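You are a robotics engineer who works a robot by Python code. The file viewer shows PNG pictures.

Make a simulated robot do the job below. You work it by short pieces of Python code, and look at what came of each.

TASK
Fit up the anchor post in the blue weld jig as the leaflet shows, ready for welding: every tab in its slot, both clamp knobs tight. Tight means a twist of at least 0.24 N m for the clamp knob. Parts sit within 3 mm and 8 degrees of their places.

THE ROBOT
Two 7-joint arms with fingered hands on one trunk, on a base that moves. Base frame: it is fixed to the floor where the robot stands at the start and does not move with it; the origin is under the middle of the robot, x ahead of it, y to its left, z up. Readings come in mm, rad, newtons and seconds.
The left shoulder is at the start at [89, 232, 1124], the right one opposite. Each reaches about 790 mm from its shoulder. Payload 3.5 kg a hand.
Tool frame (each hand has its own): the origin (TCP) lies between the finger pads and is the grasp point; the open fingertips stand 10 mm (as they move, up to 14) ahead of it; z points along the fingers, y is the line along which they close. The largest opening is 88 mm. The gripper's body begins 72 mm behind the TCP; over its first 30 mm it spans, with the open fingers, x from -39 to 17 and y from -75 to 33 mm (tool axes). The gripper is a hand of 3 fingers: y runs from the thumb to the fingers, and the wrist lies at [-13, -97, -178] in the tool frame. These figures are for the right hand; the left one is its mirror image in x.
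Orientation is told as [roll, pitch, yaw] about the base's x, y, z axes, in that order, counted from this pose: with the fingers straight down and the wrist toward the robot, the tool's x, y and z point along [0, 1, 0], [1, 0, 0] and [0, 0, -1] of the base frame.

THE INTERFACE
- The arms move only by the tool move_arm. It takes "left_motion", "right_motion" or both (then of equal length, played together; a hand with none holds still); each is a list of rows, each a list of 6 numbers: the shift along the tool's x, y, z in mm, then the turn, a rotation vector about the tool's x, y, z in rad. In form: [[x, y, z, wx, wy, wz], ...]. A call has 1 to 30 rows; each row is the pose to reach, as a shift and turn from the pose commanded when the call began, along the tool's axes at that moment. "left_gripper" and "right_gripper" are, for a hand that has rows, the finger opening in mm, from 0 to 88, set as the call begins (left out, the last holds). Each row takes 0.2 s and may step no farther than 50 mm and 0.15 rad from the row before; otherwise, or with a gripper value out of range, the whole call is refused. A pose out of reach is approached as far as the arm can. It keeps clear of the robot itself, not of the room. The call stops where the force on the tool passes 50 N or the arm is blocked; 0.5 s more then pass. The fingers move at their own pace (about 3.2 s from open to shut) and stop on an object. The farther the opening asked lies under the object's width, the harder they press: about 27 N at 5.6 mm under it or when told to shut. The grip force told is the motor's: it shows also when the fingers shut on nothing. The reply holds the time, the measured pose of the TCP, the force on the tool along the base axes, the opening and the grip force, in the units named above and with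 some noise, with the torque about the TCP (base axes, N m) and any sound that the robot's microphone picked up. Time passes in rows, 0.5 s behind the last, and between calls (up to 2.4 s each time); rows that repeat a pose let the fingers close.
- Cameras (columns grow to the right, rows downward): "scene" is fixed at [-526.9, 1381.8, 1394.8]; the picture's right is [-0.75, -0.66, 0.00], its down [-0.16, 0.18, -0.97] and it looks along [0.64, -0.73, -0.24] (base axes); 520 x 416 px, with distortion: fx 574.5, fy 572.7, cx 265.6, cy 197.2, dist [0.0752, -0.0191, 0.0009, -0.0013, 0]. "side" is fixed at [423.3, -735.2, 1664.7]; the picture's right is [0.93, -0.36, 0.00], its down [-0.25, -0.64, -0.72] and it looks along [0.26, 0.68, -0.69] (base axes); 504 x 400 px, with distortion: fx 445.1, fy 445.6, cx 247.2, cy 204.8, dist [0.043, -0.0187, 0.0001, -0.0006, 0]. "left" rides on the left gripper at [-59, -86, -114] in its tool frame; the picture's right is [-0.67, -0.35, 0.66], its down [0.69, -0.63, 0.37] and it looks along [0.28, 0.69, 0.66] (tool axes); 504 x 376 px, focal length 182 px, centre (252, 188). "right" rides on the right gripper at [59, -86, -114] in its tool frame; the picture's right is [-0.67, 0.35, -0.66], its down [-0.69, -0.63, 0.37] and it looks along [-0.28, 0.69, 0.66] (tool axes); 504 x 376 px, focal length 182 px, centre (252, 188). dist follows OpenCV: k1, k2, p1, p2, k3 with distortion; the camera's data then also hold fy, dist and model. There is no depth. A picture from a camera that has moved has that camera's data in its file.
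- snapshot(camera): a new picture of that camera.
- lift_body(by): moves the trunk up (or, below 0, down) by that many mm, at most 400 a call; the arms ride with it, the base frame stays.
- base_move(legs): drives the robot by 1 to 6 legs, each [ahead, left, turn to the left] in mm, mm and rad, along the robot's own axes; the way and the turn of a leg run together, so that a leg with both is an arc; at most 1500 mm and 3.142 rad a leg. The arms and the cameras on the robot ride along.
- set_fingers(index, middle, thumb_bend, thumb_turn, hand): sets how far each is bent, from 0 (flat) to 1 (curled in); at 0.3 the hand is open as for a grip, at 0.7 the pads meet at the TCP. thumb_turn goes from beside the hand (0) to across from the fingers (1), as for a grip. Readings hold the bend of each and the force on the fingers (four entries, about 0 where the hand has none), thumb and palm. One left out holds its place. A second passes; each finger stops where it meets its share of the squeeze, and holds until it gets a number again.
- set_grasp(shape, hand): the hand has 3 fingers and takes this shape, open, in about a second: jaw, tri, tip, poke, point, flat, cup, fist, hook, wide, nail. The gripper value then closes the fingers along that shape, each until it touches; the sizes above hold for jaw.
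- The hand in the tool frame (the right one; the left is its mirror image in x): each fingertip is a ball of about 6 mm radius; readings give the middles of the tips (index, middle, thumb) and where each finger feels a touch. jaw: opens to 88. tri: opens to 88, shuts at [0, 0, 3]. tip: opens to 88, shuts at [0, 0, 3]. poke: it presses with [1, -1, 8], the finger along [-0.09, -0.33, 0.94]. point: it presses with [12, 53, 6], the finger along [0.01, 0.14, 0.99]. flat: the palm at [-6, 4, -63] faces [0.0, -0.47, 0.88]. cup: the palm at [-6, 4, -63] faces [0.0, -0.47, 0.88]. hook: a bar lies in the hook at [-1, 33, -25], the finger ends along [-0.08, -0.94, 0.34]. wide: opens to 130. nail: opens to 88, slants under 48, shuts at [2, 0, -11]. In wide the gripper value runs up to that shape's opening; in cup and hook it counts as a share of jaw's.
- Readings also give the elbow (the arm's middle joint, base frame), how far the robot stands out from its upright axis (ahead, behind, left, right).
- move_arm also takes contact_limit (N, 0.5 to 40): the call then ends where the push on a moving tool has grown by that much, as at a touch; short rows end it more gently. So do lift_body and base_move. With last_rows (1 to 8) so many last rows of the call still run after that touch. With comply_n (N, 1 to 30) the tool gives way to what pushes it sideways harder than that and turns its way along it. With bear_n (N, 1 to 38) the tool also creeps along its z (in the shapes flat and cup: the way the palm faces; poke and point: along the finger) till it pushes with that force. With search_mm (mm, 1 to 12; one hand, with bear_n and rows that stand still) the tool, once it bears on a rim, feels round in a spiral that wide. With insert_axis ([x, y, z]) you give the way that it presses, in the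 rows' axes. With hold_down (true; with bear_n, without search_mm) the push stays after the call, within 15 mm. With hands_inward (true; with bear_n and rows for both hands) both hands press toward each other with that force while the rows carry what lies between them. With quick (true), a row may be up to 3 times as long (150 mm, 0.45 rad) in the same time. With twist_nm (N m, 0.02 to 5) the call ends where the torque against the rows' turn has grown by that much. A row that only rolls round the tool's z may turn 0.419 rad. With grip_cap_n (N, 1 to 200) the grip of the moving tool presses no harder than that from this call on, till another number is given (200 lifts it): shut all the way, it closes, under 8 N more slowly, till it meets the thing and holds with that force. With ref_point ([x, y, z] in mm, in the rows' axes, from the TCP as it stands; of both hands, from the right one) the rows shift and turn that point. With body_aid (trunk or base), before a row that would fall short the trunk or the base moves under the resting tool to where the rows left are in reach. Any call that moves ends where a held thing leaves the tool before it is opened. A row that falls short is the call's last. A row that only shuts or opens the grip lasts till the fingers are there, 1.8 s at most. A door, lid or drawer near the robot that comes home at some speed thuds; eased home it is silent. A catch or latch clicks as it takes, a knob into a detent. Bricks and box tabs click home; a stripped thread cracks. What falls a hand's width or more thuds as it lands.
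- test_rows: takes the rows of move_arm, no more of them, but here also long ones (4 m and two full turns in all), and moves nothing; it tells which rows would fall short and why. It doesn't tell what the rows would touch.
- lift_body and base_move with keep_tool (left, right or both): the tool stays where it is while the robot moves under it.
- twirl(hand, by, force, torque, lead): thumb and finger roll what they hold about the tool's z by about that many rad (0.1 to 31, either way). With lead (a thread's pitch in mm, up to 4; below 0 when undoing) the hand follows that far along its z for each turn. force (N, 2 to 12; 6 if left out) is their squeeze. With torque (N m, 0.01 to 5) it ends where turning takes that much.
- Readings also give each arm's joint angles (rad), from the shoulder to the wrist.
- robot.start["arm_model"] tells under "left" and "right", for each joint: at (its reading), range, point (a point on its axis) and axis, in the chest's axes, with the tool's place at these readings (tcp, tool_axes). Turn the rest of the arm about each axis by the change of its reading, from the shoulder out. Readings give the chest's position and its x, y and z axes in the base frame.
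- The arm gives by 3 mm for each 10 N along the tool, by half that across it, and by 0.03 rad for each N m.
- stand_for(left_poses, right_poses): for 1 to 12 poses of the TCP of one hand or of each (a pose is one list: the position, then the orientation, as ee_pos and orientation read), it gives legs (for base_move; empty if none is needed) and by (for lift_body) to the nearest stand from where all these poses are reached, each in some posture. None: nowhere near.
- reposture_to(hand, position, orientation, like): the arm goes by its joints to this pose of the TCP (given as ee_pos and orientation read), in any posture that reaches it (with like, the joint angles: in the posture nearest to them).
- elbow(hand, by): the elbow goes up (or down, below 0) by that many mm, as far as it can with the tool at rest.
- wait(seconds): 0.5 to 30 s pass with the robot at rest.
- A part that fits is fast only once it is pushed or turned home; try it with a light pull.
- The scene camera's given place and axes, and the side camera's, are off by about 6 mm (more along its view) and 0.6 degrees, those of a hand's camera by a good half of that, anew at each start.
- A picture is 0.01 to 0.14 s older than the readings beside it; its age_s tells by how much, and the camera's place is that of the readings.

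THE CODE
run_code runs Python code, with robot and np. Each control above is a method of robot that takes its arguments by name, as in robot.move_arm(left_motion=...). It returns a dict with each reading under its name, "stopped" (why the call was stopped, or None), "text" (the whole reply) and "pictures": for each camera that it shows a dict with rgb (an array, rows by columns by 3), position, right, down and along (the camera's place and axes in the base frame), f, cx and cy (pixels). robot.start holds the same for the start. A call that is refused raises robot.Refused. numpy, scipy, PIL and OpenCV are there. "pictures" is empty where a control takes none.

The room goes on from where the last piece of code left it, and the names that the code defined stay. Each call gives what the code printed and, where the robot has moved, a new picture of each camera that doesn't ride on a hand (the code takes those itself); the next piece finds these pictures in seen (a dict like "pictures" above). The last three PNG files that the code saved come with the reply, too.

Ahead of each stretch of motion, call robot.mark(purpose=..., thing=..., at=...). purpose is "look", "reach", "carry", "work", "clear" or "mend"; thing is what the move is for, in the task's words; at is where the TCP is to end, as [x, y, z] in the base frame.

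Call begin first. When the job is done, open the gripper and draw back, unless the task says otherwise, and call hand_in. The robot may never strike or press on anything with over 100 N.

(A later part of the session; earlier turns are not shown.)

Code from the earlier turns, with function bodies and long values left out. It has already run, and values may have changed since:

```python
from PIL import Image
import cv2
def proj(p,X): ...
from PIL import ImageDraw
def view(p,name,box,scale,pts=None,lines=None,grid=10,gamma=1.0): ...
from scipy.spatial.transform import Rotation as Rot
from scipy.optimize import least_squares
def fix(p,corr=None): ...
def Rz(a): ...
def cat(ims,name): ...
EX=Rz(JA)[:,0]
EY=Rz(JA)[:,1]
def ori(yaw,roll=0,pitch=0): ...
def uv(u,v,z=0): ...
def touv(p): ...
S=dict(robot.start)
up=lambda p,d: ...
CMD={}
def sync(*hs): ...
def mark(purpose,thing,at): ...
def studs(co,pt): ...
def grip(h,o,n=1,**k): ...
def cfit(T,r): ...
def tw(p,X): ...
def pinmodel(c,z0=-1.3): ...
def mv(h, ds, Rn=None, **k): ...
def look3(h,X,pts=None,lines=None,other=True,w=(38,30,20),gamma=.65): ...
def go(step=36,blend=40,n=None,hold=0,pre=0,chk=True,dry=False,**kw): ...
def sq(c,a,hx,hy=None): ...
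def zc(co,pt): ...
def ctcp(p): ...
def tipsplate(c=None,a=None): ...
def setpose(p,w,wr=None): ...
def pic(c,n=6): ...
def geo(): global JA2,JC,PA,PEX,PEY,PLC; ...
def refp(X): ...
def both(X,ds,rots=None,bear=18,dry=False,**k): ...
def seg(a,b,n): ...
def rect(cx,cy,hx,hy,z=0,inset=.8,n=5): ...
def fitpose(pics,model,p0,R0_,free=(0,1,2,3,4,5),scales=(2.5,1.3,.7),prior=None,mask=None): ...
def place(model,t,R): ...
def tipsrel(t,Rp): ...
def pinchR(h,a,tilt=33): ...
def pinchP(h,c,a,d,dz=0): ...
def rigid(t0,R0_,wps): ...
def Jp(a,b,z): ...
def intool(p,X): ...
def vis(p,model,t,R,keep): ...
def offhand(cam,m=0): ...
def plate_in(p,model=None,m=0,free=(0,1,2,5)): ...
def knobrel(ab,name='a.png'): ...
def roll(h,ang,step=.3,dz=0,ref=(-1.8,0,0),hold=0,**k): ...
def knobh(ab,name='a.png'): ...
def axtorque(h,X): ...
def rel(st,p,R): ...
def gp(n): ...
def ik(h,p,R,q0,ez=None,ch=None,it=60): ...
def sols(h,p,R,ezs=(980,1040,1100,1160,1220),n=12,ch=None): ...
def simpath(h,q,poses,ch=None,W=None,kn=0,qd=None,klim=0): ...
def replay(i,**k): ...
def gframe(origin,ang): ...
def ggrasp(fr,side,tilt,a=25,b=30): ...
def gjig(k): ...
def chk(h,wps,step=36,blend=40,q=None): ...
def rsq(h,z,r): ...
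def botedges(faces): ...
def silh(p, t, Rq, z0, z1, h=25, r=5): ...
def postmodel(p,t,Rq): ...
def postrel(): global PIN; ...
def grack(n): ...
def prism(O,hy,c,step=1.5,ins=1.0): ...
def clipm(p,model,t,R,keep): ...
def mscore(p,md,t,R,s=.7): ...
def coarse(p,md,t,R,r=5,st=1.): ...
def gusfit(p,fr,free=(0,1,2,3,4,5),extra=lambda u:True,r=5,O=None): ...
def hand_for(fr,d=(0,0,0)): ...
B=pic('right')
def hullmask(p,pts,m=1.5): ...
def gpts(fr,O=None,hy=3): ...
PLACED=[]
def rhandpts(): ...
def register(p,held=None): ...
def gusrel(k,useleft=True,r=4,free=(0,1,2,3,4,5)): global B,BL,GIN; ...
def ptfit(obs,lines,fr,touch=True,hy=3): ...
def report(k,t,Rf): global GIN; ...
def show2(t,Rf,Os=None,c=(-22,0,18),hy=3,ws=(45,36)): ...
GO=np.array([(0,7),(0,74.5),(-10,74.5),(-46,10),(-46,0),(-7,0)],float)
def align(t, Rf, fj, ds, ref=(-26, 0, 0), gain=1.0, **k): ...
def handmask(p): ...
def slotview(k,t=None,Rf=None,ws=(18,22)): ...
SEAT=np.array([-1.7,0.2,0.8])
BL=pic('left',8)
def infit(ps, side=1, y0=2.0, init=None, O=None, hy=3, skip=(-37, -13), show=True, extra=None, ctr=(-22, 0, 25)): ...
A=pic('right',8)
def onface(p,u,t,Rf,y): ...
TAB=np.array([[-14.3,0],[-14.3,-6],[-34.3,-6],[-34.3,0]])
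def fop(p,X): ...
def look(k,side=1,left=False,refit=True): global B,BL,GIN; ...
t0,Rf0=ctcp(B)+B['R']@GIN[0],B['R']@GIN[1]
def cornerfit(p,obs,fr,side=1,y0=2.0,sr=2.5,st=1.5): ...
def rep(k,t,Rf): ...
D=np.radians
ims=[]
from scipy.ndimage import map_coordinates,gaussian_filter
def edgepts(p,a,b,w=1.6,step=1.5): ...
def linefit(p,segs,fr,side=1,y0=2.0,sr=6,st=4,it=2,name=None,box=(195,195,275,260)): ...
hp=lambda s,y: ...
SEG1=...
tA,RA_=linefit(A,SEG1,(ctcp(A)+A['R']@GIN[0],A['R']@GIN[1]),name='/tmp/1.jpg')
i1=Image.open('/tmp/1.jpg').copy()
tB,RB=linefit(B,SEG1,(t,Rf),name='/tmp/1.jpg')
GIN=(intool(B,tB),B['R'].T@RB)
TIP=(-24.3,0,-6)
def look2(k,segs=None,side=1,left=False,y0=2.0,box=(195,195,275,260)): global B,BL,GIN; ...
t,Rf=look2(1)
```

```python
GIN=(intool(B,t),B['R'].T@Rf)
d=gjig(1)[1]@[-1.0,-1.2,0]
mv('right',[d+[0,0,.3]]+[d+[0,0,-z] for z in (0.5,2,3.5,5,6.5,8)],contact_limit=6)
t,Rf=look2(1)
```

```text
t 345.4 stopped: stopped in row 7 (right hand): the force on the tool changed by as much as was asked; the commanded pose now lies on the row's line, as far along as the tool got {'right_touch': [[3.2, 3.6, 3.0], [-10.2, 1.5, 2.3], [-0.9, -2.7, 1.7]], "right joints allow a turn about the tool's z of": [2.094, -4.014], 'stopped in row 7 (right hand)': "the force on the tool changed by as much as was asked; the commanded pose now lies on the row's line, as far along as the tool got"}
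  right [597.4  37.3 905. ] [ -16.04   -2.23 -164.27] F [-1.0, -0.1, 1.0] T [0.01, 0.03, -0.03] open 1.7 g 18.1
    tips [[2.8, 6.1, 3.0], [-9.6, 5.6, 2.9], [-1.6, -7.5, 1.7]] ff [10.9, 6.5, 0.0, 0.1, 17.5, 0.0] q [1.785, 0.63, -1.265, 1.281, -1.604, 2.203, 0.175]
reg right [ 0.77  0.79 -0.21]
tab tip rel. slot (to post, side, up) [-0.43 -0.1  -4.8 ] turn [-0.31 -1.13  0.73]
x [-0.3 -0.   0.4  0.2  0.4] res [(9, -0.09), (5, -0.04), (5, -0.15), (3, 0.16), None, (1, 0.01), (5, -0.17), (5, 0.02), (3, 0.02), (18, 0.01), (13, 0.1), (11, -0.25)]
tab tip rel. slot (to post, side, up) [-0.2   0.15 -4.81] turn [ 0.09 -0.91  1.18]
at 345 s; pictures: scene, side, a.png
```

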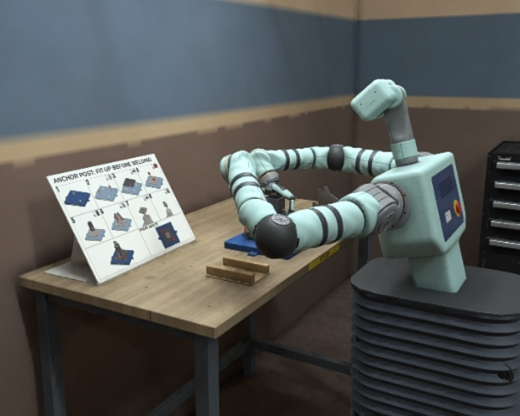

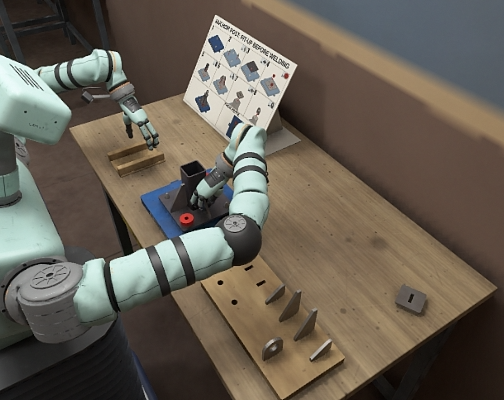

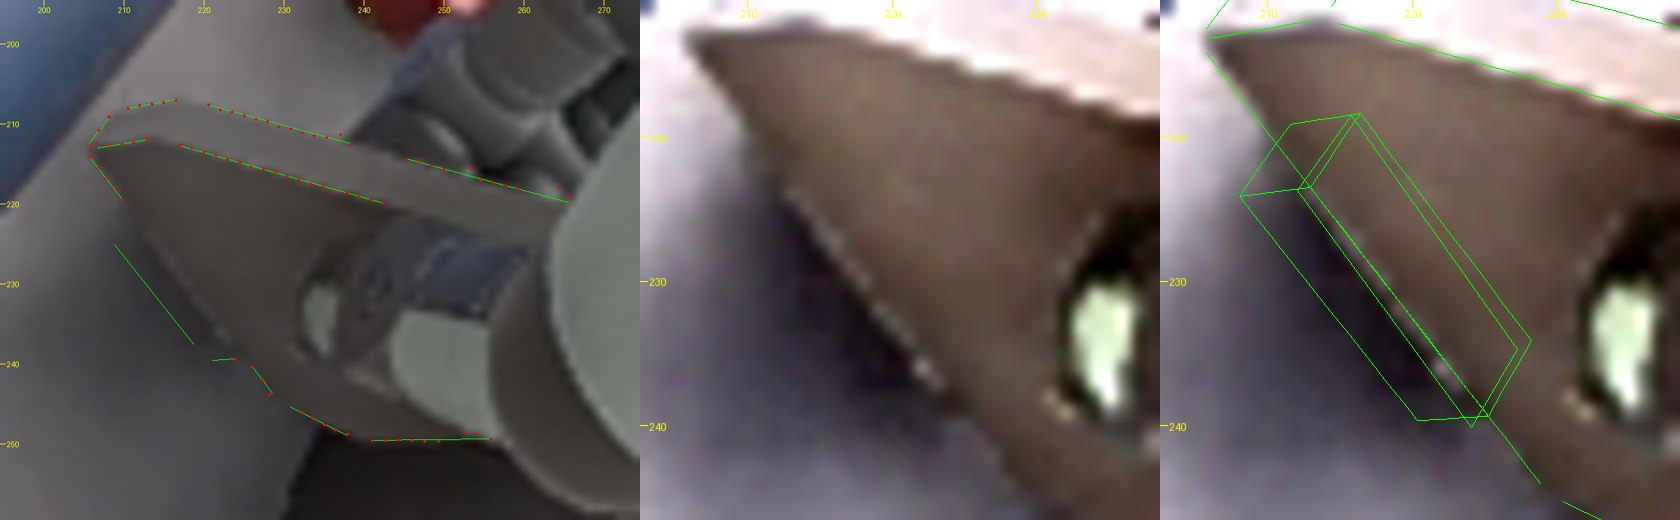

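```python
mark('work','gusset',S['right_ee_pos'])
mv('right',[[0,0,-z] for z in (1.5,3)],contact_limit=9)
PLACED.append((gjig(1)[0]+gjig(1)[1]@SEAT,gjig(1)[1]))
p0,R0c=CMD['right']
for tilt in (10,14):
  for g in ('g4','g5'):
    pg,Rg2=ggrasp(grack(g),-1,tilt);print(tilt,g,touv(pg),np.degrees(Rot.from_matrix(Rg2@ori(0).T).as_euler('xyz')))
    W=[(p0-25*EY+[0,0,40],R0c),(up(pg,100)+70*EY,Rz(D(-15))@Rg2),(up(pg,85),Rg2),(up(pg,52),Rg2),(pg,Rg2)]
    o=chk('right',W,blend=15)
    for k in (2,-1):
        pj,Rj=ggrasp(gjig(k),-1,tilt)
        if k==2: W2=[(up(pg,95),Rg2),(uv(640,-250,1000),ori(-168)),(up(pj,50)+35*EX-40*EY,Rz(D(10))@Rj),(up(pj,10),Rj),(pj,Rj)]
        else: W2=[(up(pg,95),Rg2),(uv(590,-120,1050),ori(-140)),(up(pj,140)+25*EY,Rj),(up(pj,10),Rj),(pj,Rj)]
        print('  ->',k,touv(pj));o=chk('right',W+W2,blend=15)
```

```text
t 346.3 stopped: None {'right_touch': [[6.0, 2.4, 2.4], [-9.9, 2.0, 1.9], [-0.8, -4.4, 2.1]], "right joints allow a turn about the tool's z of": [2.094, -4.014]}
  right [598.7  37.7 904.5] [ -16.16   -2.18 -164.32] F [-0.1, 1.2, 6.7] T [0.04, 0.04, -0.07] open 1.3 g 17.8
    tips [[6.4, 4.8, 3.2], [-9.6, 5.6, 2.9], [-0.7, -8.3, 1.4]] ff [12.7, 5.5, 0.0, 0.0, 18.2, 0.0] q [1.785, 0.628, -1.265, 1.279, -1.602, 2.201, 0.175]
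10 g4 [ 599.97 -421.93  890.2 ] [ 10.     0.   -78.15]
right 19 rows; elbow z min 1079.0 end [ 383. -525. 1185.] q [ 2.23  1.44 -2.08  2.14 -2.45  1.96 -1.08] err 0.0
  -> 2 [643.51 -32.6  907.6 ]
right 49 rows; elbow z min 989.0 end [ 515. -342.  989.] q [ 1.5   0.51 -0.74  1.36 -2.03  1.75  2.15] err 0.0
  -> -1 [593.43  17.31 907.6 ]
right 39 rows; elbow z min 1014.0 end [ 392. -110. 1240.] q [ 2.84 -0.18 -2.    0.72  2.86 -2.53 -0.92] err 421.5
10 g5 [ 599.45 -471.96  890.2 ] [ 10.     0.   -78.15]
right 19 rows; elbow z min 1079.0 end [ 351. -547. 1179.] q [ 2.26  1.57 -2.16  2.11 -2.49  1.89 -1.18] err 0.0
  -> 2 [643.51 -32.6  907.6 ]
right 49 rows; elbow z min 980.0 end [ 513. -337.  980.] q [ 1.47  0.48 -0.69  1.36 -2.1   1.81  2.13] err 0.0
  -> -1 [593.43  17.31 907.6 ]
right 40 rows; elbow z min 977.0 end [ 404. -472. 1179.] q [-0.96  2.57  1.39  1.29 -2.86 -1.95 -1.35] err 491.4
14 g4 [ 599.97 -421.93  890.2 ] [ 14.     0.   -78.15]
right 19 rows; elbow z min 1079.0 end [ 378. -529. 1184.] q [ 2.23  1.47 -2.09  2.19 -2.5   1.94 -1.  ] err 0.0
  -> 2 [643.51 -32.6  907.6 ]
right 49 rows; elbow z min 999.0 end [ 517. -340.  999.] q [ 1.53  0.52 -0.79  1.3  -1.93  1.75  2.14] err 0.0
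  -> -1 [593.43  17.31 907.6 ]
right 40 rows; elbow z min 1055.0 end [ 152. -605. 1055.] q [-1.15  2.57 -2.57  0.03 -2.86  2.86 -3.  ] err 845.9
14 g5 [ 599.45 -471.96  890.2 ] [ 14.     0.   -78.15]
right 19 rows; elbow z min 1079.0 end [ 344. -551. 1177.] q [ 2.26  1.6  -2.17  2.16 -2.54  1.86 -1.1 ] err 0.0
  -> 2 [643.51 -32.6  907.6 ]
right 49 rows; elbow z min 991.0 end [ 516. -336.  991.] q [ 1.51  0.49 -0.74  1.3  -2.    1.79  2.12] err 0.0
  -> -1 [593.43  17.31 907.6 ]
right 40 rows; elbow z min 994.0 end [ -52. -126.  994.] q [-1.15 -0.4  -2.57  0.03 -2.86  2.86 -3.  ] err 909.1
at 346 s; pictures: scene, side
```

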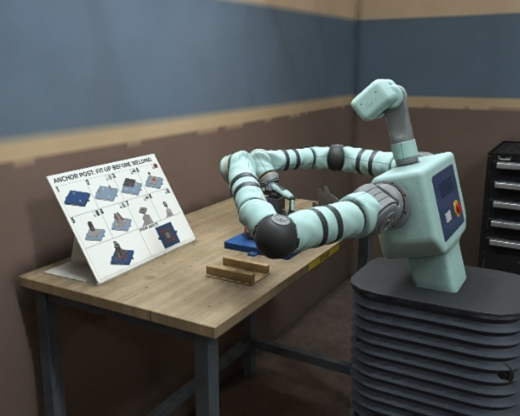

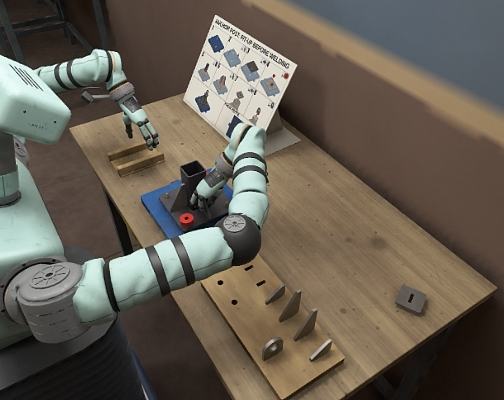

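```python
mark('clear','gusset',p0-25*EY+[0,0,40])
grip('right',18);sync('right')
def handview(nm='a.png'):
    ims=[]
    P=lambda L:S['right_ee_pos']+np.array(L,float)@S['right_R'].T
    for c,w in(('side',32),('scene',24),('left',45)):
        p=pic(c,10);u=proj(fix(p),P([[0,-10,-40]]))[0].astype(int)
        L=[P([[5,47,10],[5,47,-50]]),P([[0,-47,10],[0,-47,-50]])]
        view(fix(p),'/tmp/1.jpg',(u[0]-w,u[1]-w,u[0]+w,u[1]+w),320/w,gamma=.6,lines=L,pts=P(S['right_fingertips']));ims.append(Image.open('/tmp/1.jpg').copy())
    cat(ims,nm)
handview()
p=pic('right',6);P=lambda L:ctcp(p)+np.array(L,float)@p['R'].T
view(fix(p),'b.png',(200,110,400,290),5,gamma=.6,lines=[P([[5,y,10],[5,y,-60]]) for y in (30,40,50)]+[P([[5,0,z],[5,50,z]]) for z in (0,-20,-40,-60)]+[P([[0,y,10],[0,y,-60]]) for y in (-30,-40,-50)]+[P([[0,0,z],[0,-50,z]]) for z in (0,-20,-40,-60)])
```

```text
t 348.4 stopped: None {'left_mean force': [0.0, 0.18, 0.21], 'right_mean force': [-0.1, 0.53, 0.57], "right joints allow a turn about the tool's z of": [2.094, -4.014]}
  right [597.1  38.3 905.5] [ -16.1    -2.18 -164.1 ] F [-0.4, -0.2, -0.2] T [-0.04, 0.01, 0.0] open 17.8 g 0.0
    tips [[4.9, 14.6, 3.5], [-9.9, 14.5, 3.2], [0.2, -16.1, 3.2]] ff [0.1, 0.0, 0.0, 0.0, 0.1, 0.0] q [1.787, 0.63, -1.265, 1.283, -1.602, 2.203, 0.176]
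at 348 s; pictures: scene, side, a.png, b.png
```

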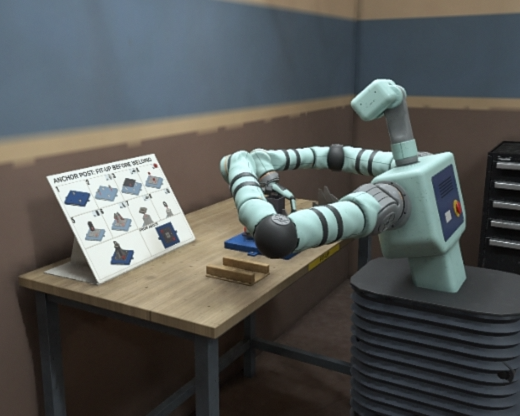

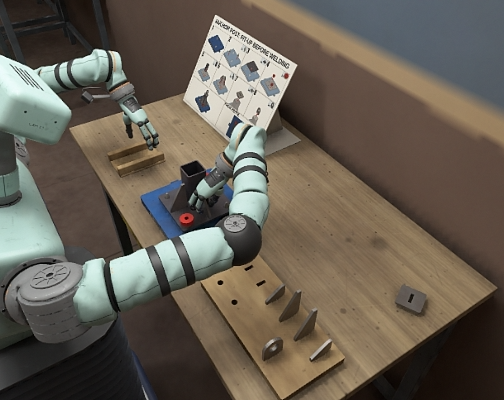

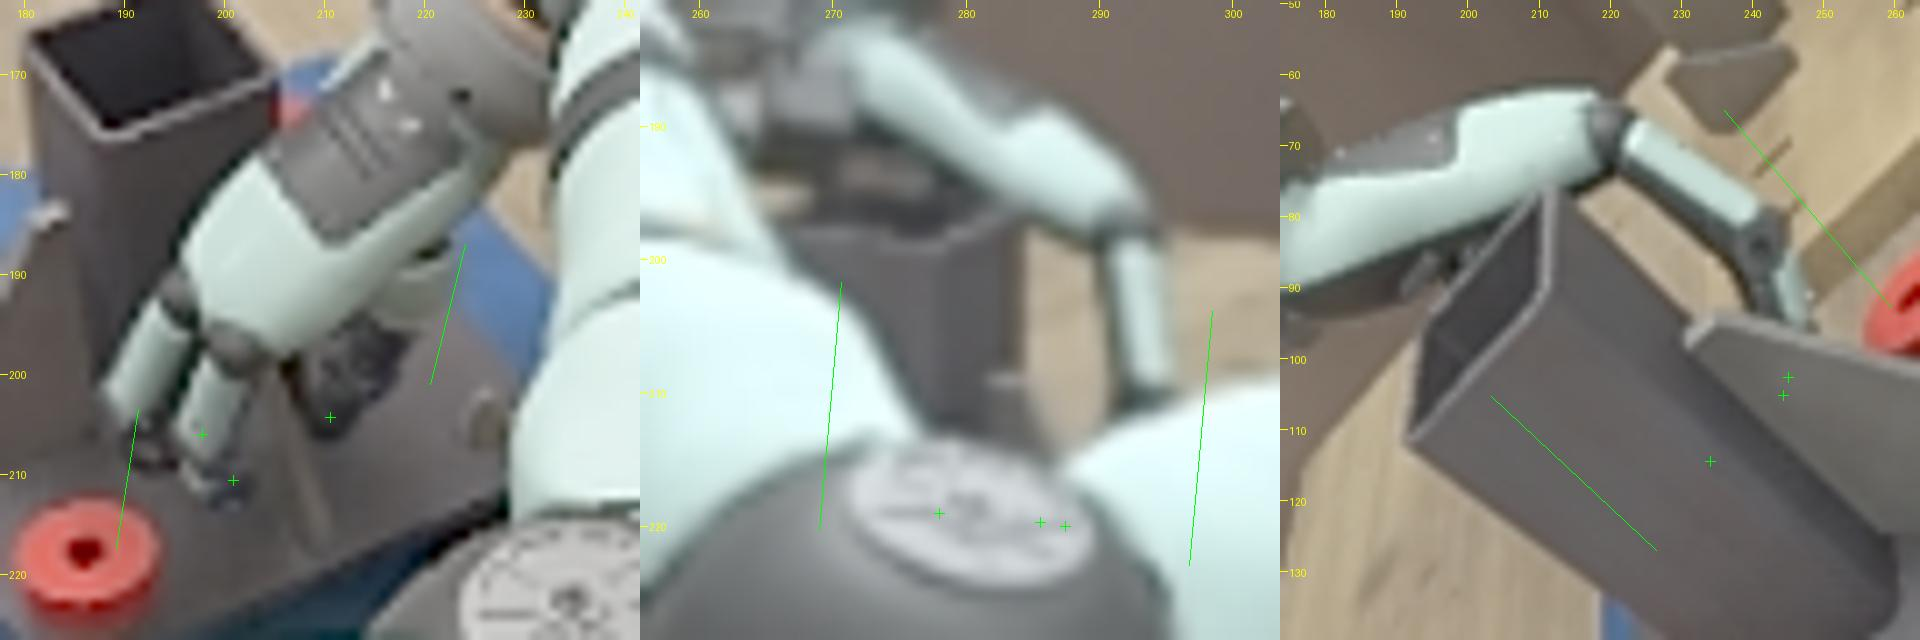

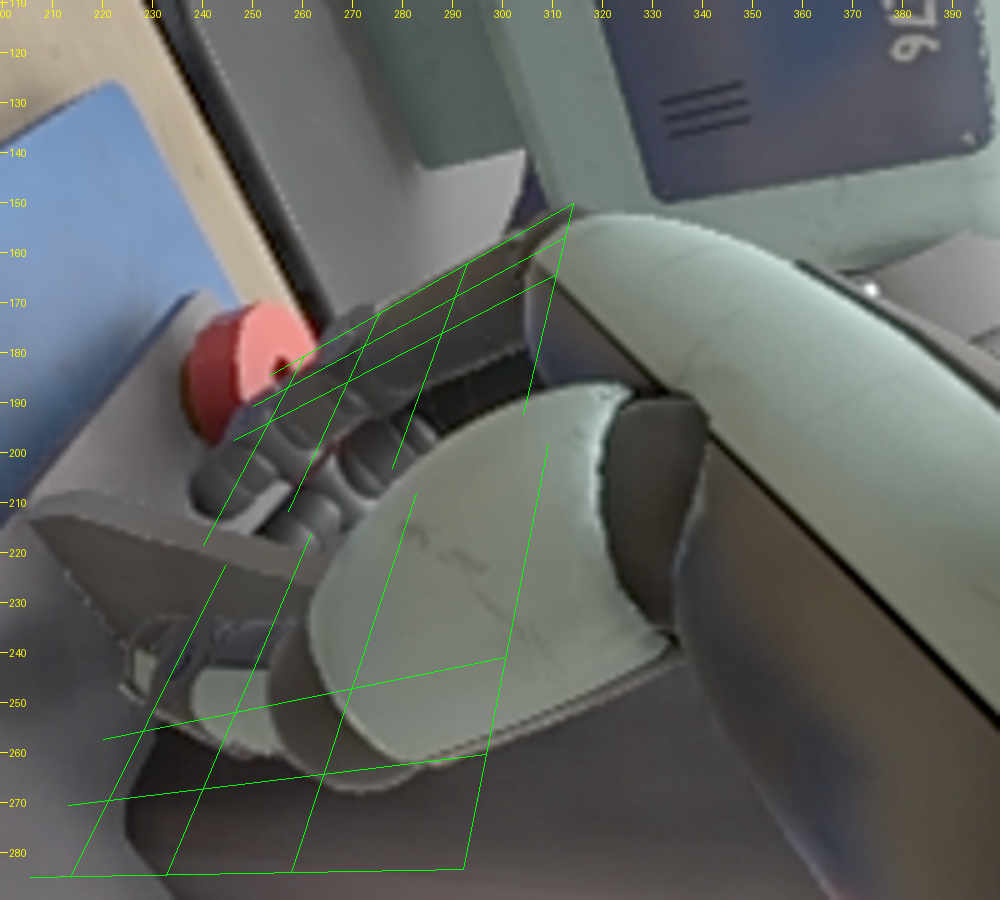

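```python
p0,R0c=CMD['right']
pg,Rg2=ggrasp(grack('g4'),-1,12)
W=[(p0-25*EY+[0,0,40],R0c),(up(pg,95)+70*EY,Rz(D(-15))@Rg2),(up(pg,85)+10*EY,Rg2),(up(pg,58),Rg2)]
chk('right',W,blend=25)
mark('reach','gusset',pg)
go(right=W,blend=25)
A=pic('right',8);t,Rf,md=gusfit(A,grack('g4'),free=(0,1,5),r=4)
print('d',touv(t)-touv(grack('g4')[0]),'tcp',touv(ctcp(A)),touv(S['right_ee_pos']))
t5,Rf5,md5=gusfit(A,grack('g5'),free=(0,1,5),r=4,extra=hullmask(A,gpts((t,Rf))))
print('d5',touv(t5)-touv(grack('g5')[0]))
u=proj(fix(A),t+Rf@[-22,0,30])[0].astype(int)
view(fix(A),'a.png',(u[0]-60,u[1]-75,u[0]+80,u[1]+35),8,gamma=.7,lines=place(md,t,Rf)+place(md5,t5,Rf5));Image.fromarray(A['rgb']).resize((1008,752)).save('b.png')
```

```text
right 17 rows; elbow z min 1079.0 end [ 361. -529. 1204.] q [ 2.4   1.5  -2.09  2.15 -2.44  2.08 -1.22] err 0.0
t 352.7 stopped: None {"right joints allow a turn about the tool's z of": [4.014, -1.92]}
  right [ 674.  -291.1  943.1] [ 11.57  -0.06 -78.67] F [0.7, -0.1, 0.5] T [0.01, 0.01, -0.01] open 17.9 g 0.0
    tips [[4.9, 14.6, 3.5], [-9.9, 14.5, 3.2], [0.2, -16.1, 3.2]] ff [0.1, 0.0, 0.0, 0.0, 0.1, 0.0] q [2.409, 1.485, -2.119, 2.145, -2.426, 2.058, -1.19]
   err right [-0.08 -1.96 -5.1 ] [-0.14  0.41 -0.52]
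fit [ 699.91 -282.67  860.2 ] [ 0.    0.   11.84] score 8.04
d [1.61 1.02 0.  ] tcp [ 599.12 -423.85  942.82] [ 599.49 -423.83  943.1 ]
fit [ 710.28 -330.46  860.2 ] [ 0.    0.   12.78] score 8.89
d5 [2.42 2.17 0.  ]
at 353 s; pictures: scene, side, a.png, b.png
```

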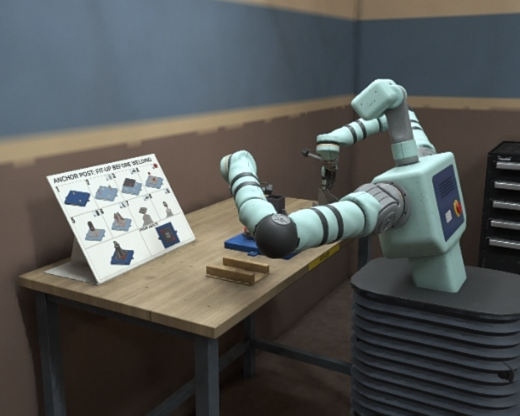

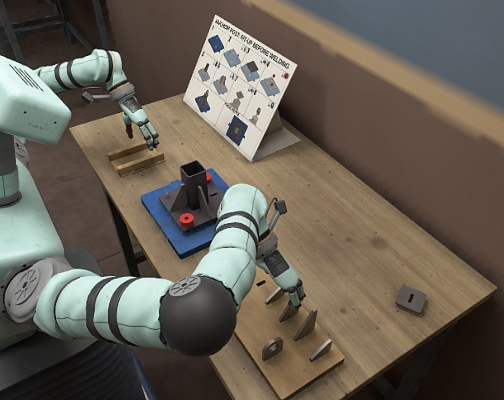

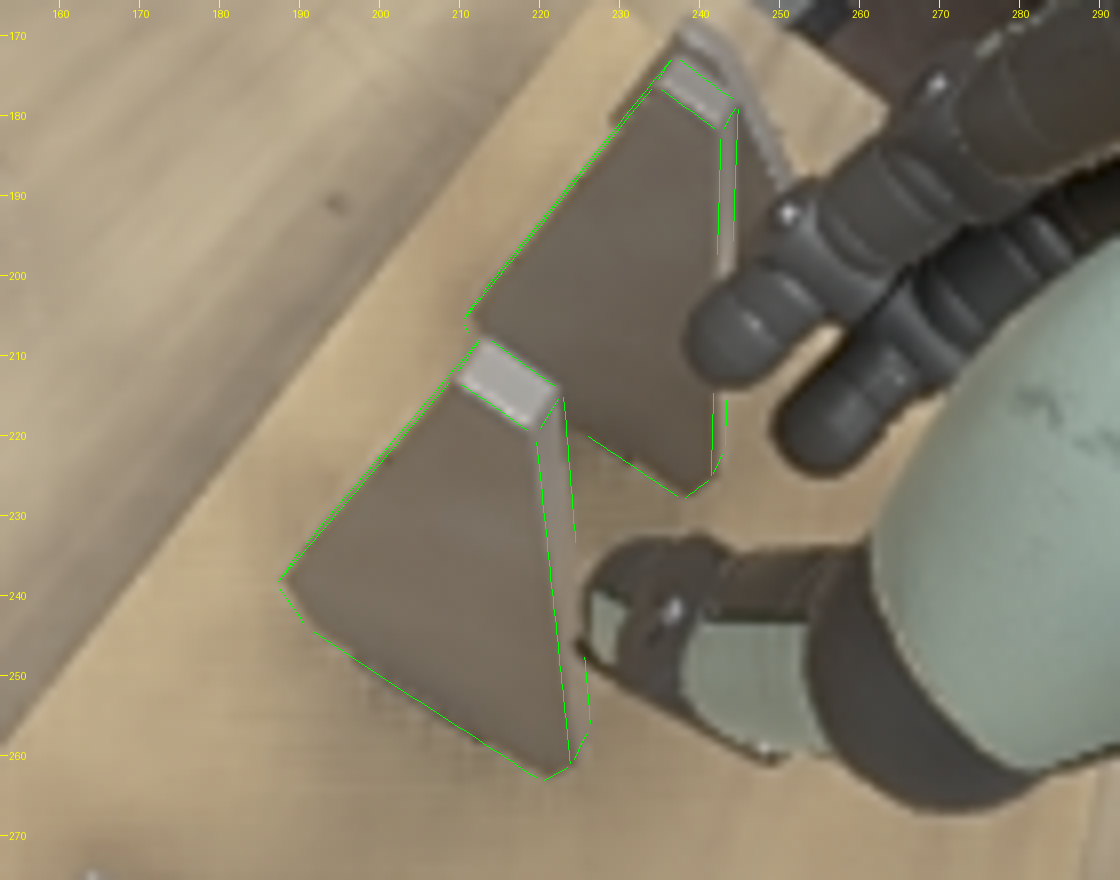

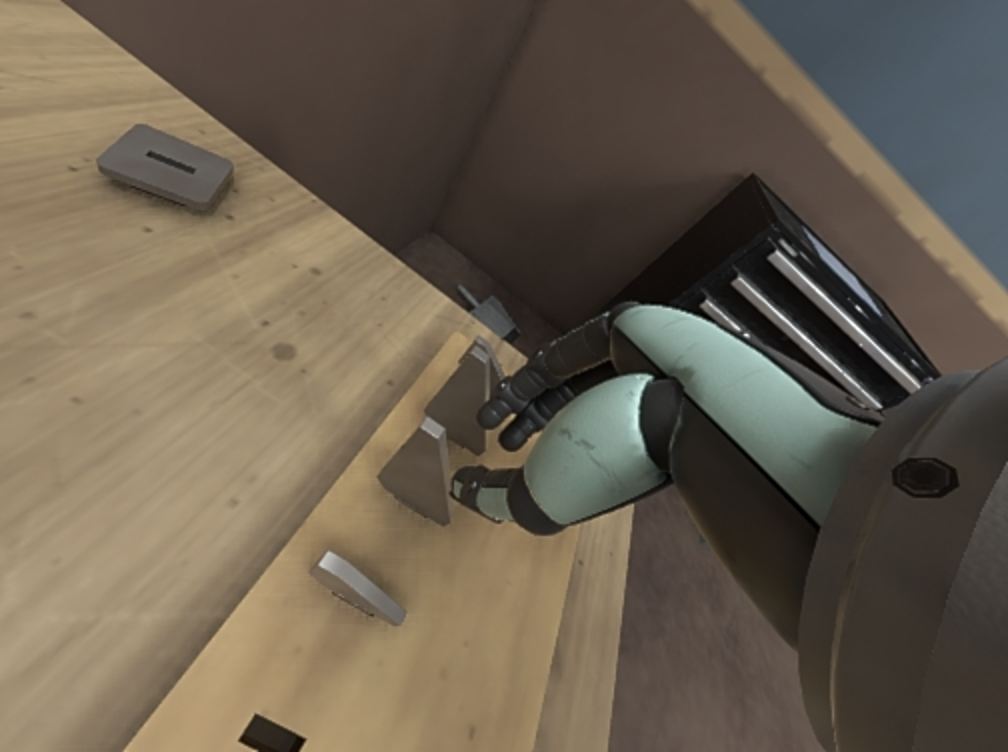

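```python
A4=A;print(S['chest'] if 'chest' in S else [k for k in S if 'chest' in k])
go(right=[(pg+0.5*EX-0.8*EY+[0,0,-1],Rg2)],step=26,contact_limit=5)
print(touv(S['right_ee_pos']))
A=pic('right',8);t,Rf,md=gusfit(A,(t,Rf),free=(0,1,5),r=2)
print('d',touv(t)-touv(grack('g4')[0]),'tcp in gusset',Rf.T@(ctcp(A)-t))
u=proj(fix(A),t+Rf@[-22,0,30])[0].astype(int)
view(fix(A),'a.png',(u[0]-55,u[1]-60,u[0]+55,u[1]+45),8,gamma=.7,lines=place(md,t,Rf))
```

```text
['chest position', 'chest axes']
t 355.2 stopped: None {"right joints allow a turn about the tool's z of": [3.84, -1.92]}
  right [ 673.9 -289.4  891.7] [ 11.97   0.06 -78.15] F [0.6, 0.3, 1.0] T [-0.01, 0.02, -0.01] open 17.9 g 0.0
    tips [[4.9, 14.6, 3.5], [-9.9, 14.5, 3.2], [0.2, -16.1, 3.2]] ff [0.1, 0.0, 0.1, 0.0, 0.2, 0.0] q [2.246, 1.445, -2.103, 2.164, -2.466, 1.939, -1.025]
   err right [-0.83  0.42  2.5 ] [ 0.05  0.04 -0.  ]
[ 599.74 -422.14  891.7 ]
fit [ 699.4  -284.93  860.2 ] [ 0.    0.   11.69] score 8.26
d [ 0.65 -1.08  0.  ] tcp in gusset [-25.01   0.29  30.71]
at 355 s; pictures: scene, side, a.png
```

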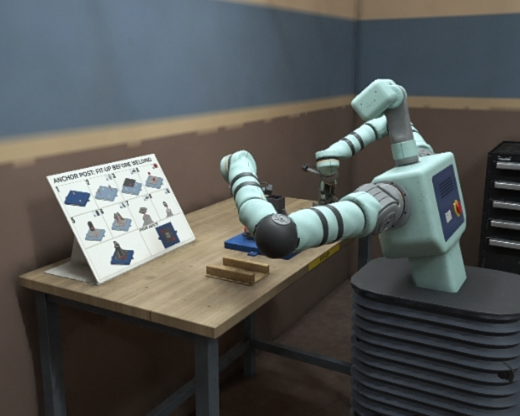

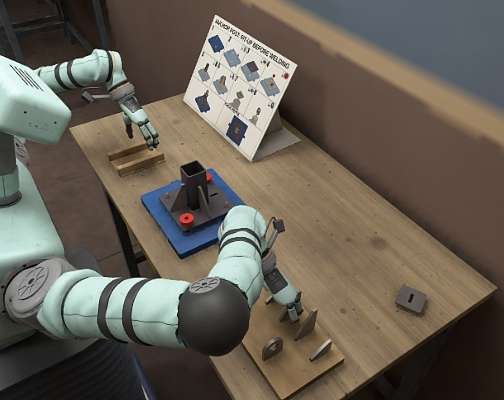

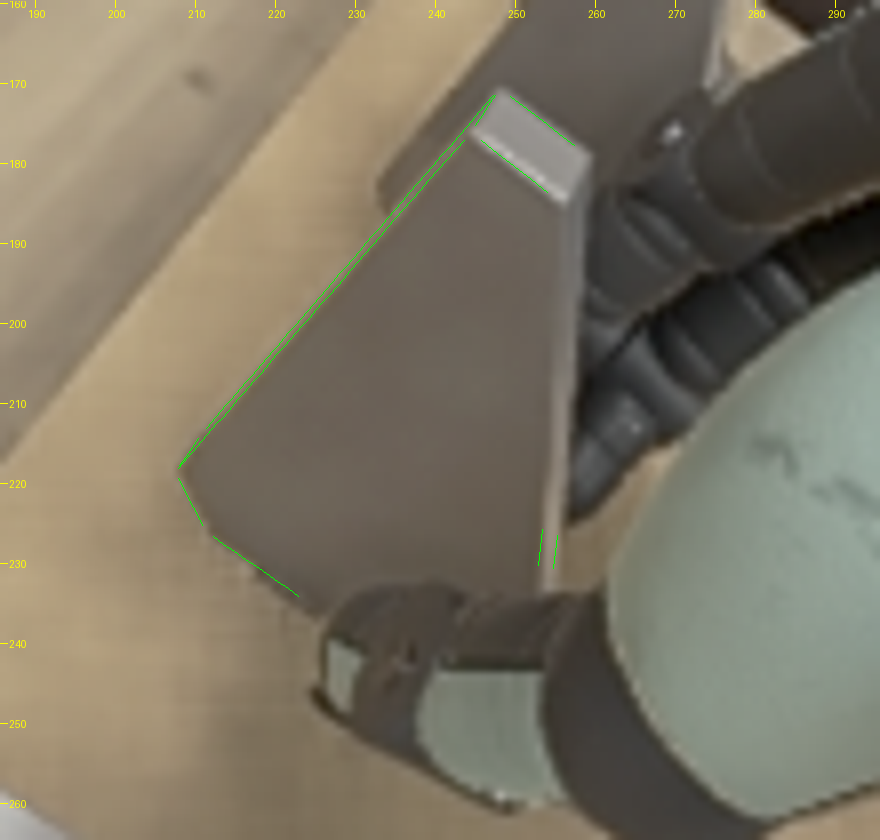

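```python
GIN=(intool(A,t),A['R'].T@Rf)
mv('right',[-1.2*EY+[0,0,-1]]*6,right_gripper=0,grip_cap_n=18)
if S['right_grasp_force']<10: grip('right',0);sync('right')
assert S['right_grasp_force']>10
pj,Rj=ggrasp(gjig(2),-1,12)
mark('carry','gusset',pj)
p0,R0c=CMD['right']
go(right=[(up(p0,62),R0c),(up(p0,80)+50*EY+20*EX,Rz(D(-22))@R0c)],step=26,blend=15)
A=pic('right',8)
SEG2=[((0,3,9),(0,3,72)),((0,-3,12),(0,-3,72)),((-6,3,1),(-1,3,6)),((-13,3,0),(-8.5,3,0)),((-25,3,-6),(-16,3,-6)),((-9,3,74.5),(-1,3,74.5)),((-9,-3,74.5),(-1,-3,74.5)),((0,-2,74.5),(0,2,74.5)),((-10,-2,74.5),(-10,2,74.5)),(hp(.5,3),hp(.96,3)),(hp(.45,-3),hp(.96,-3))]
t,Rf=infit([A],side=-1)
t,Rf=linefit(A,SEG2,(t,Rf),side=-1,name='b.png',box=(195,160,275,250));print(Rf.T@(ctcp(A)-t),np.degrees(Rot.from_matrix((A['R']@GIN[1]).T@Rf).as_rotvec()))
```

```text
t 356.7 stopped: None {'left_mean force': [0.03, 0.06, 0.12], 'right_mean force': [0.08, -0.15, 0.09], 'right_touch': [[2.6, 3.3, 2.8], [-8.6, 2.7, 1.0], [-0.5, -3.1, 2.1]], "right joints allow a turn about the tool's z of": [3.84, -1.92]}
  right [ 673.6 -290.2  887.2] [ 11.97   0.06 -78.15] F [0.5, -0.8, 0.3] T [-0.03, -0.01, -0.01] open 2.6 g 18.0
    tips [[2.8, 5.6, 3.2], [-9.8, 5.6, 2.8], [0.0, -7.3, 1.9]] ff [11.0, 5.8, 0.0, 0.0, 16.5, 0.0] q [2.239, 1.447, -2.103, 2.166, -2.47, 1.936, -1.019]
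t 359.0 stopped: None {'right_touch': [[4.3, 2.9, 3.7], [-9.7, 1.8, 2.8], [1.1, -2.2, 1.6]], "right joints allow a turn about the tool's z of": [3.665, -2.443]}
  right [ 680.1 -237.2  969.4] [  12.15    0.06 -100.04] F [-0.4, -0.2, -0.6] T [-0.01, 0.03, 0.0] open 0.5 g 17.7
    tips [[3.7, 5.8, 3.3], [-9.9, 6.2, 3.7], [0.0, -7.3, 1.9]] ff [11.8, 5.3, 0.0, 0.0, 16.8, 0.1] q [2.384, 1.208, -2.026, 1.887, -2.257, 2.299, -1.018]
   err right [-2.76 -0.05  2.2 ] [-0.03 -0.17  0.11]
[np.float64(9.17), np.float64(9.17), np.float64(9.17), np.float64(9.17), np.float64(9.17), np.float64(9.17), np.float64(9.17), np.float64(8.38), np.float64(8.38)]
score 9.57 tcp in part [-25.21  -2.    29.2 ] turn from init [-1.83  0.39 -3.97] touch y [-4.4, -4.3, 0.3] tips y [-7.4, -8.6, 5.4]
x [-0.1  0.3  0.  -0.3 -0.7] res [(30, 0.03), (30, 0.02), (5, 0.38), (4, -0.37), (7, -0.03), None, (9, -0.01), (4, 0.08), (1, -1.13), None, None]
[-25.31  -2.    29.53] [-1.81  0.12 -4.69]
at 359 s; pictures: scene, side, a.png, b.png
```

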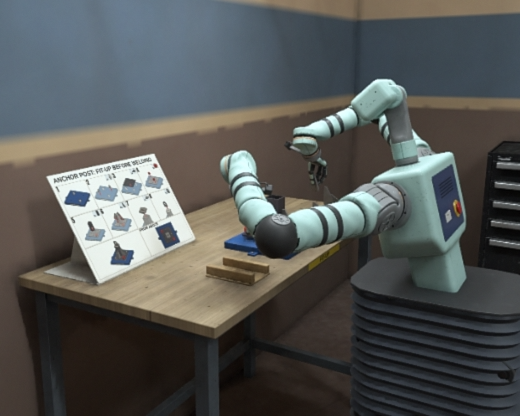

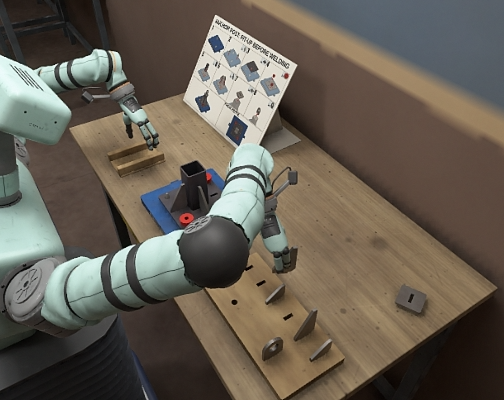

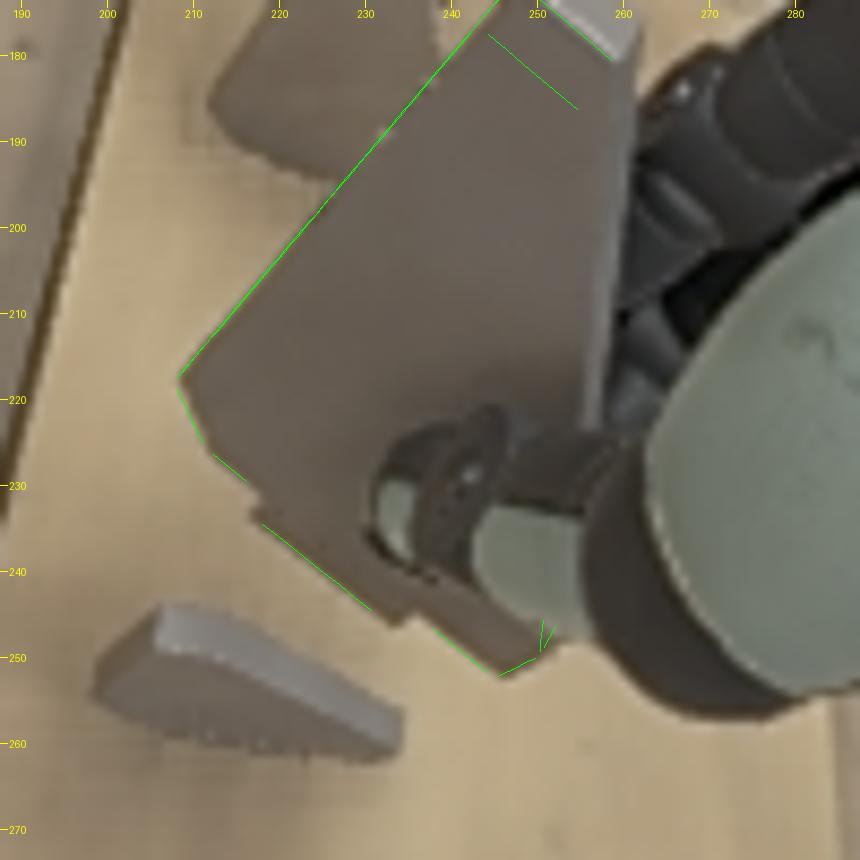

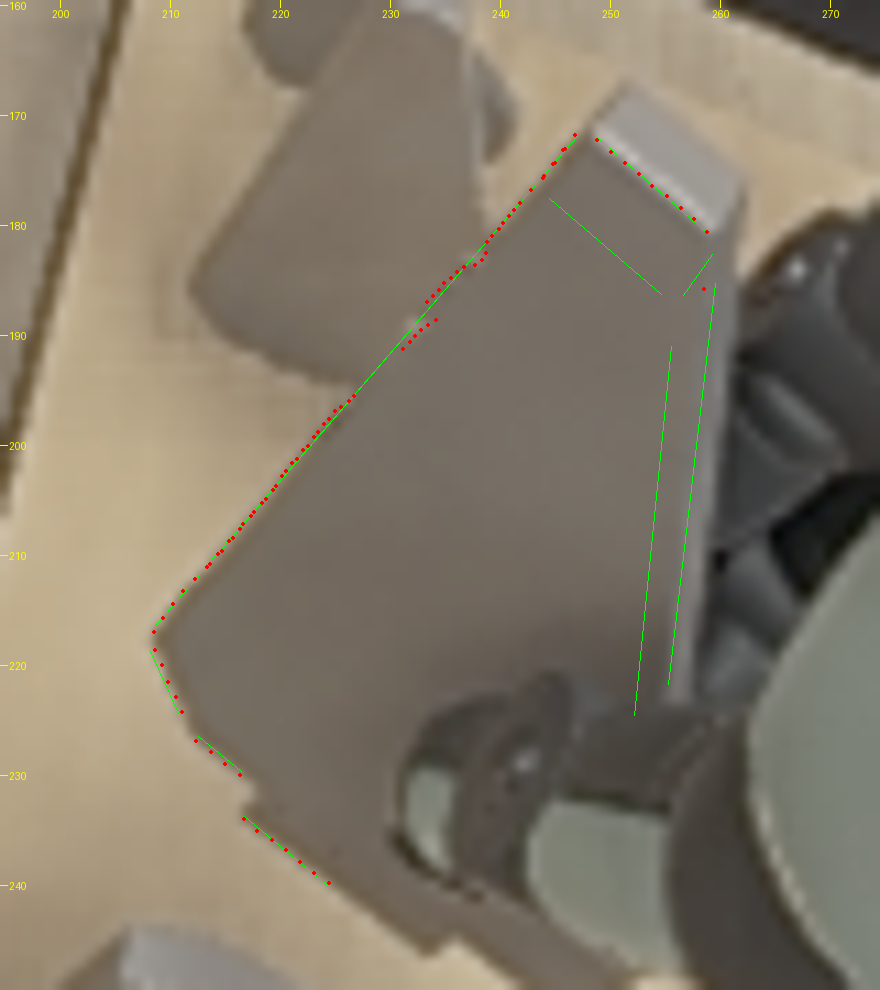

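```python
obs=[(A,(0,3,74.5),(248,171.3)),(A,(-10,3,74.5),(259.3,180.8)),(A,(0,-3,74.5),(251.7,166.8)),(A,(-10,-3,74.5),(262.3,175.8)),(A,(0,3,7),(208.2,217.5)),(A,(-14.3,3,-6),(216.3,233.5)),(A,(-34.3,3,-6),(233.7,246.5)),(A,(-46,3,0),(245.8,252.6))]
t1,R1=cornerfit(A,obs,(t,Rf),side=-1,sr=8,st=5)
SEG2=[((0,3,9),(0,3,72)),((-6,3,1),(-1,3,6)),((-13,3,0),(-8.5,3,0)),((-33,3,-6),(-16,3,-6)),((-45,3,0),(-37,3,0)),((-46,3,1),(-46,3,8)),((-34.3,3,-5),(-34.3,3,-1.5)),((-9,3,74.5),(-1,3,74.5)),((-9,-3,74.5),(-1,-3,74.5)),((0,-2,74.5),(0,2,74.5)),((-10,-2,74.5),(-10,2,74.5)),(hp(.5,3),hp(.96,3)),(hp(.45,-3),hp(.96,-3))]
for y0 in (0.5,2,3.5):
    t,Rf=linefit(A,SEG2,cornerfit(A,obs,(t1,R1),side=-1,sr=8,st=5,y0=y0),side=-1,y0=y0);print(Rf.T@(ctcp(A)-t),np.degrees(Rot.from_matrix((A['R']@GIN[1]).T@Rf).as_rotvec()))
t,Rf=linefit(A,SEG2,(t1,R1),side=-1,name='b.png',box=(195,160,275,260));print([round(float((Rf.T@(ctcp(A)+A['R']@xx-t))[1]),1) for xx in S['right_fingertips']])
```

```text
res [-2.8 -1.2  1.5  2.2 -1.8 -2.4  3.   1.4  0.1  0.1 -0.9 -0.5 -1.2  0.9  1.3  0.7] x [ 0.  -3.4  3.   0.7  0.8]
res [-2.2 -1.1  1.4  1.6 -1.6 -1.8  2.4  1.3  0.9  0.4 -0.7 -0.3 -1.4  0.6  0.8 -0. ] x [0.2 1.8 0.9 0.1 0. ]
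x [-0.2  0.1  0.1 -0.5  0.4] res [(36, -0.0), (5, 0.07), (4, -0.43), (13, 0.18), (6, -0.11), (4, 0.63), (2, 0.59), (9, -0.06), (9, 0.14), (3, -0.32), (3, -0.52), (3, 0.25), (26, -0.1)]
[-25.27  -0.5   28.02] [ 2.28  0.23 -3.47]
res [-2.8 -1.2  1.6  2.2 -1.8 -2.4  3.   1.4  0.1  0.1 -0.9 -0.5 -1.2  0.9  1.3  0.7] x [-0. -0.  0. -0.  0.]
x [-0.1  0.2  0.1 -0.5  0.4] res [(35, 0.12), (5, 0.23), (4, -0.33), (13, 0.23), (6, 0.01), (4, 0.21), (2, 0.38), (10, 0.18), (9, 0.06), (3, -0.52), (3, -0.35), (2, 0.09), (26, -0.4)]
[-25.45  -2.    26.25] [ 1.38  0.21 -3.49]
res [-3.5 -1.3  1.8  3.  -1.9 -3.   3.7  1.5 -0.7 -0.2 -1.2 -0.7 -1.1  1.2  1.7  1.4] x [-0.2 -1.9 -0.9 -0.1 -0. ]
x [-0.1  0.1  0.1 -0.5  0.8] res [(35, 0.25), (5, 0.52), (4, -0.22), (13, 0.23), (6, 0.0), (4, -0.19), (2, 0.17), (10, 0.43), (9, -0.1), (4, -0.08), (3, 0.03), (1, 1.45), (26, -0.71)]
[-25.67  -3.5   24.26] [ 0.45  0.09 -3.11]
x [-0.2  0.2  0.1 -0.5  0.4] res [(35, 0.12), (5, 0.24), (4, -0.33), (13, 0.22), (6, 0.01), (4, 0.21), (2, 0.38), (10, 0.19), (9, 0.06), (3, -0.52), (3, -0.36), (2, 0.08), (26, -0.4)]
[-7.6, -8.9, 5.3]
at 359 s; pictures: b.png
```

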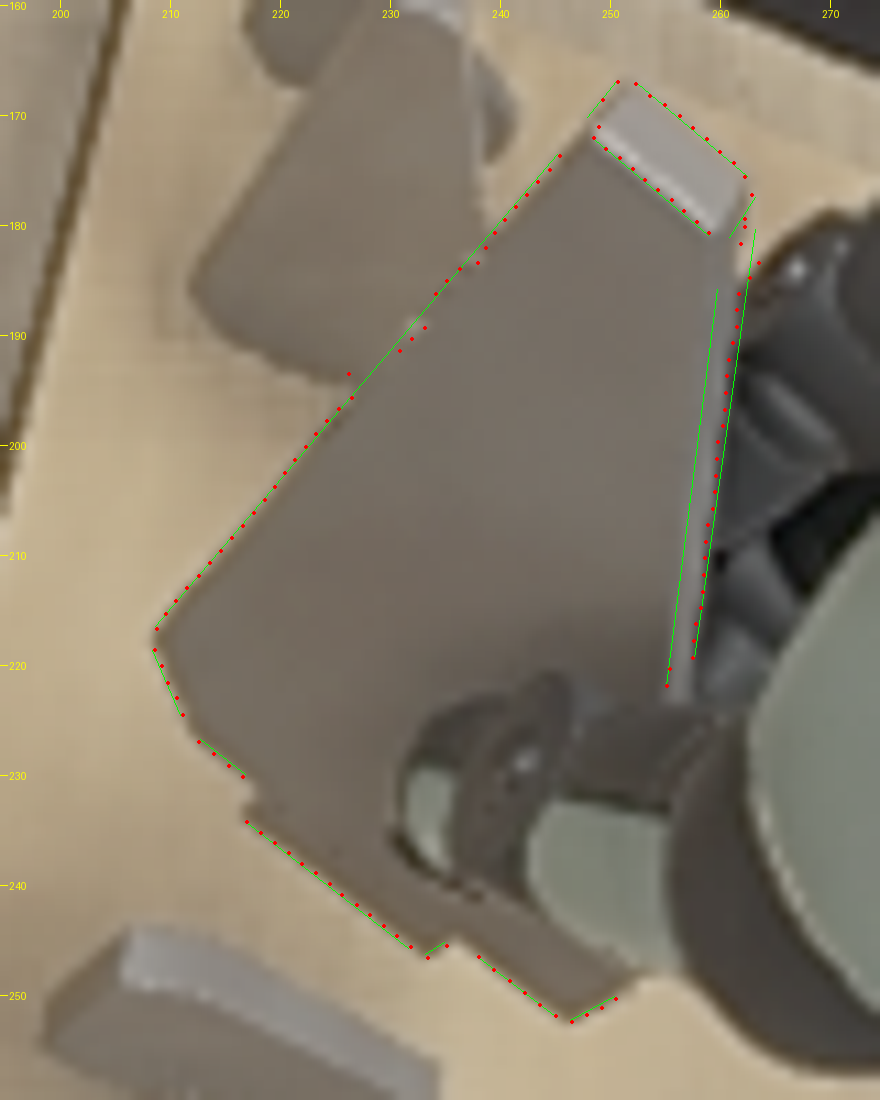

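```python
t,Rf=linefit(A,SEG2,cornerfit(A,obs,(t1,R1),side=-1,sr=8,st=5,y0=1.4),side=-1,y0=1.4)
GIN=(intool(A,t),A['R'].T@Rf)
fj=gjig(2);fjs=(fj[0]+fj[1]@[-1.7,0,0],fj[1])
pj,Rj=hand_for(fjs,(-0.5,0,11));pa,_=hand_for(fjs,(-24,0,40))
W=[(uv(675,-240,975),Rz(D(88))@Rj),(uv(690,-90,965),Rz(D(16))@Rj),(pa,Rj),(pj,Rj)]
print(touv(pa),touv(pj),np.degrees(Rot.from_matrix(Rj@ori(0).T).as_euler('xyz')))
o=chk('right',W,step=34,blend=25);go(right=W,step=34,blend=25,dry=True)
for x in o[::3]: print(x[0],touv(x[1]).round(),round(x[2],1))
```

```text
res [-2.5 -1.2  1.5  2.  -1.7 -2.1  2.7  1.3  0.5  0.2 -0.8 -0.4 -1.3  0.8  1.1  0.4] x [0.1 0.7 0.4 0.  0. ]
x [-0.2  0.1  0.1 -0.5  0.3] res [(36, 0.06), (5, 0.16), (4, -0.43), (13, 0.22), (6, -0.03), (4, 0.41), (2, 0.48), (9, 0.09), (9, 0.1), (3, -0.46), (3, -0.46), (2, 0.2), (26, -0.27)]
[669.59 -31.15 944.57] [646.09 -31.2  915.57] [ 12.16  -1.69 105.69]
right 27 rows; elbow z min 856.0 end [ 401. -474. 1183.] q [-0.89  2.57  1.08  1.35 -2.86 -1.08 -0.89] err 536.7
27 rows right hand would fall short: row 13, 14, 15, 16 (row 13: joint 3, 6 at its end (1 is at the shoulder); short by 14.0 mm and 0.105 rad; another posture of the arm reaches the last pose; with body_aid the robot looks for a place from which the rows are in reach)
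right fingertips at the last pose, as now bent (base frame): [[634.0, 108.0, 912.0], [648.0, 111.0, 910.0], [642.0, 96.0, 913.0]]
[ 2.38  1.19 -2.02  1.86 -2.24  2.32 -1.  ] [ 422. -462. 1225.] 0.0
[ 2.32  1.   -2.    1.6  -2.14  2.47 -0.89] [ 457. -415. 1219.] 0.0
[ 2.28  0.82 -2.01  1.29 -2.06  2.64 -0.83] [ 483. -367. 1205.] 0.0
[ 2.24  0.63 -2.11  0.94 -1.98  2.85 -0.84] [ 500. -316. 1186.] 0.0
[ 2.25  0.3  -2.57  0.5  -1.69  2.86 -1.28] [ 504. -237. 1159.] 80.5
[-1.15  2.57  0.37  1.38  2.86 -2.86  3.  ] [ 251. -587. 1146.] 408.2
[-1.15  2.57  1.88  0.89 -2.86 -2.36 -0.58] [ 408. -479. 1161.] 148.4
[-0.99  2.57  1.32  1.16 -2.86 -1.69 -0.81] [ 409. -477. 1164.] 265.1
[-0.9   2.57  1.13  1.25 -2.86 -1.21 -0.81] [ 402. -473. 1181.] 215.1
at 359 s; pictures: scene, side
```

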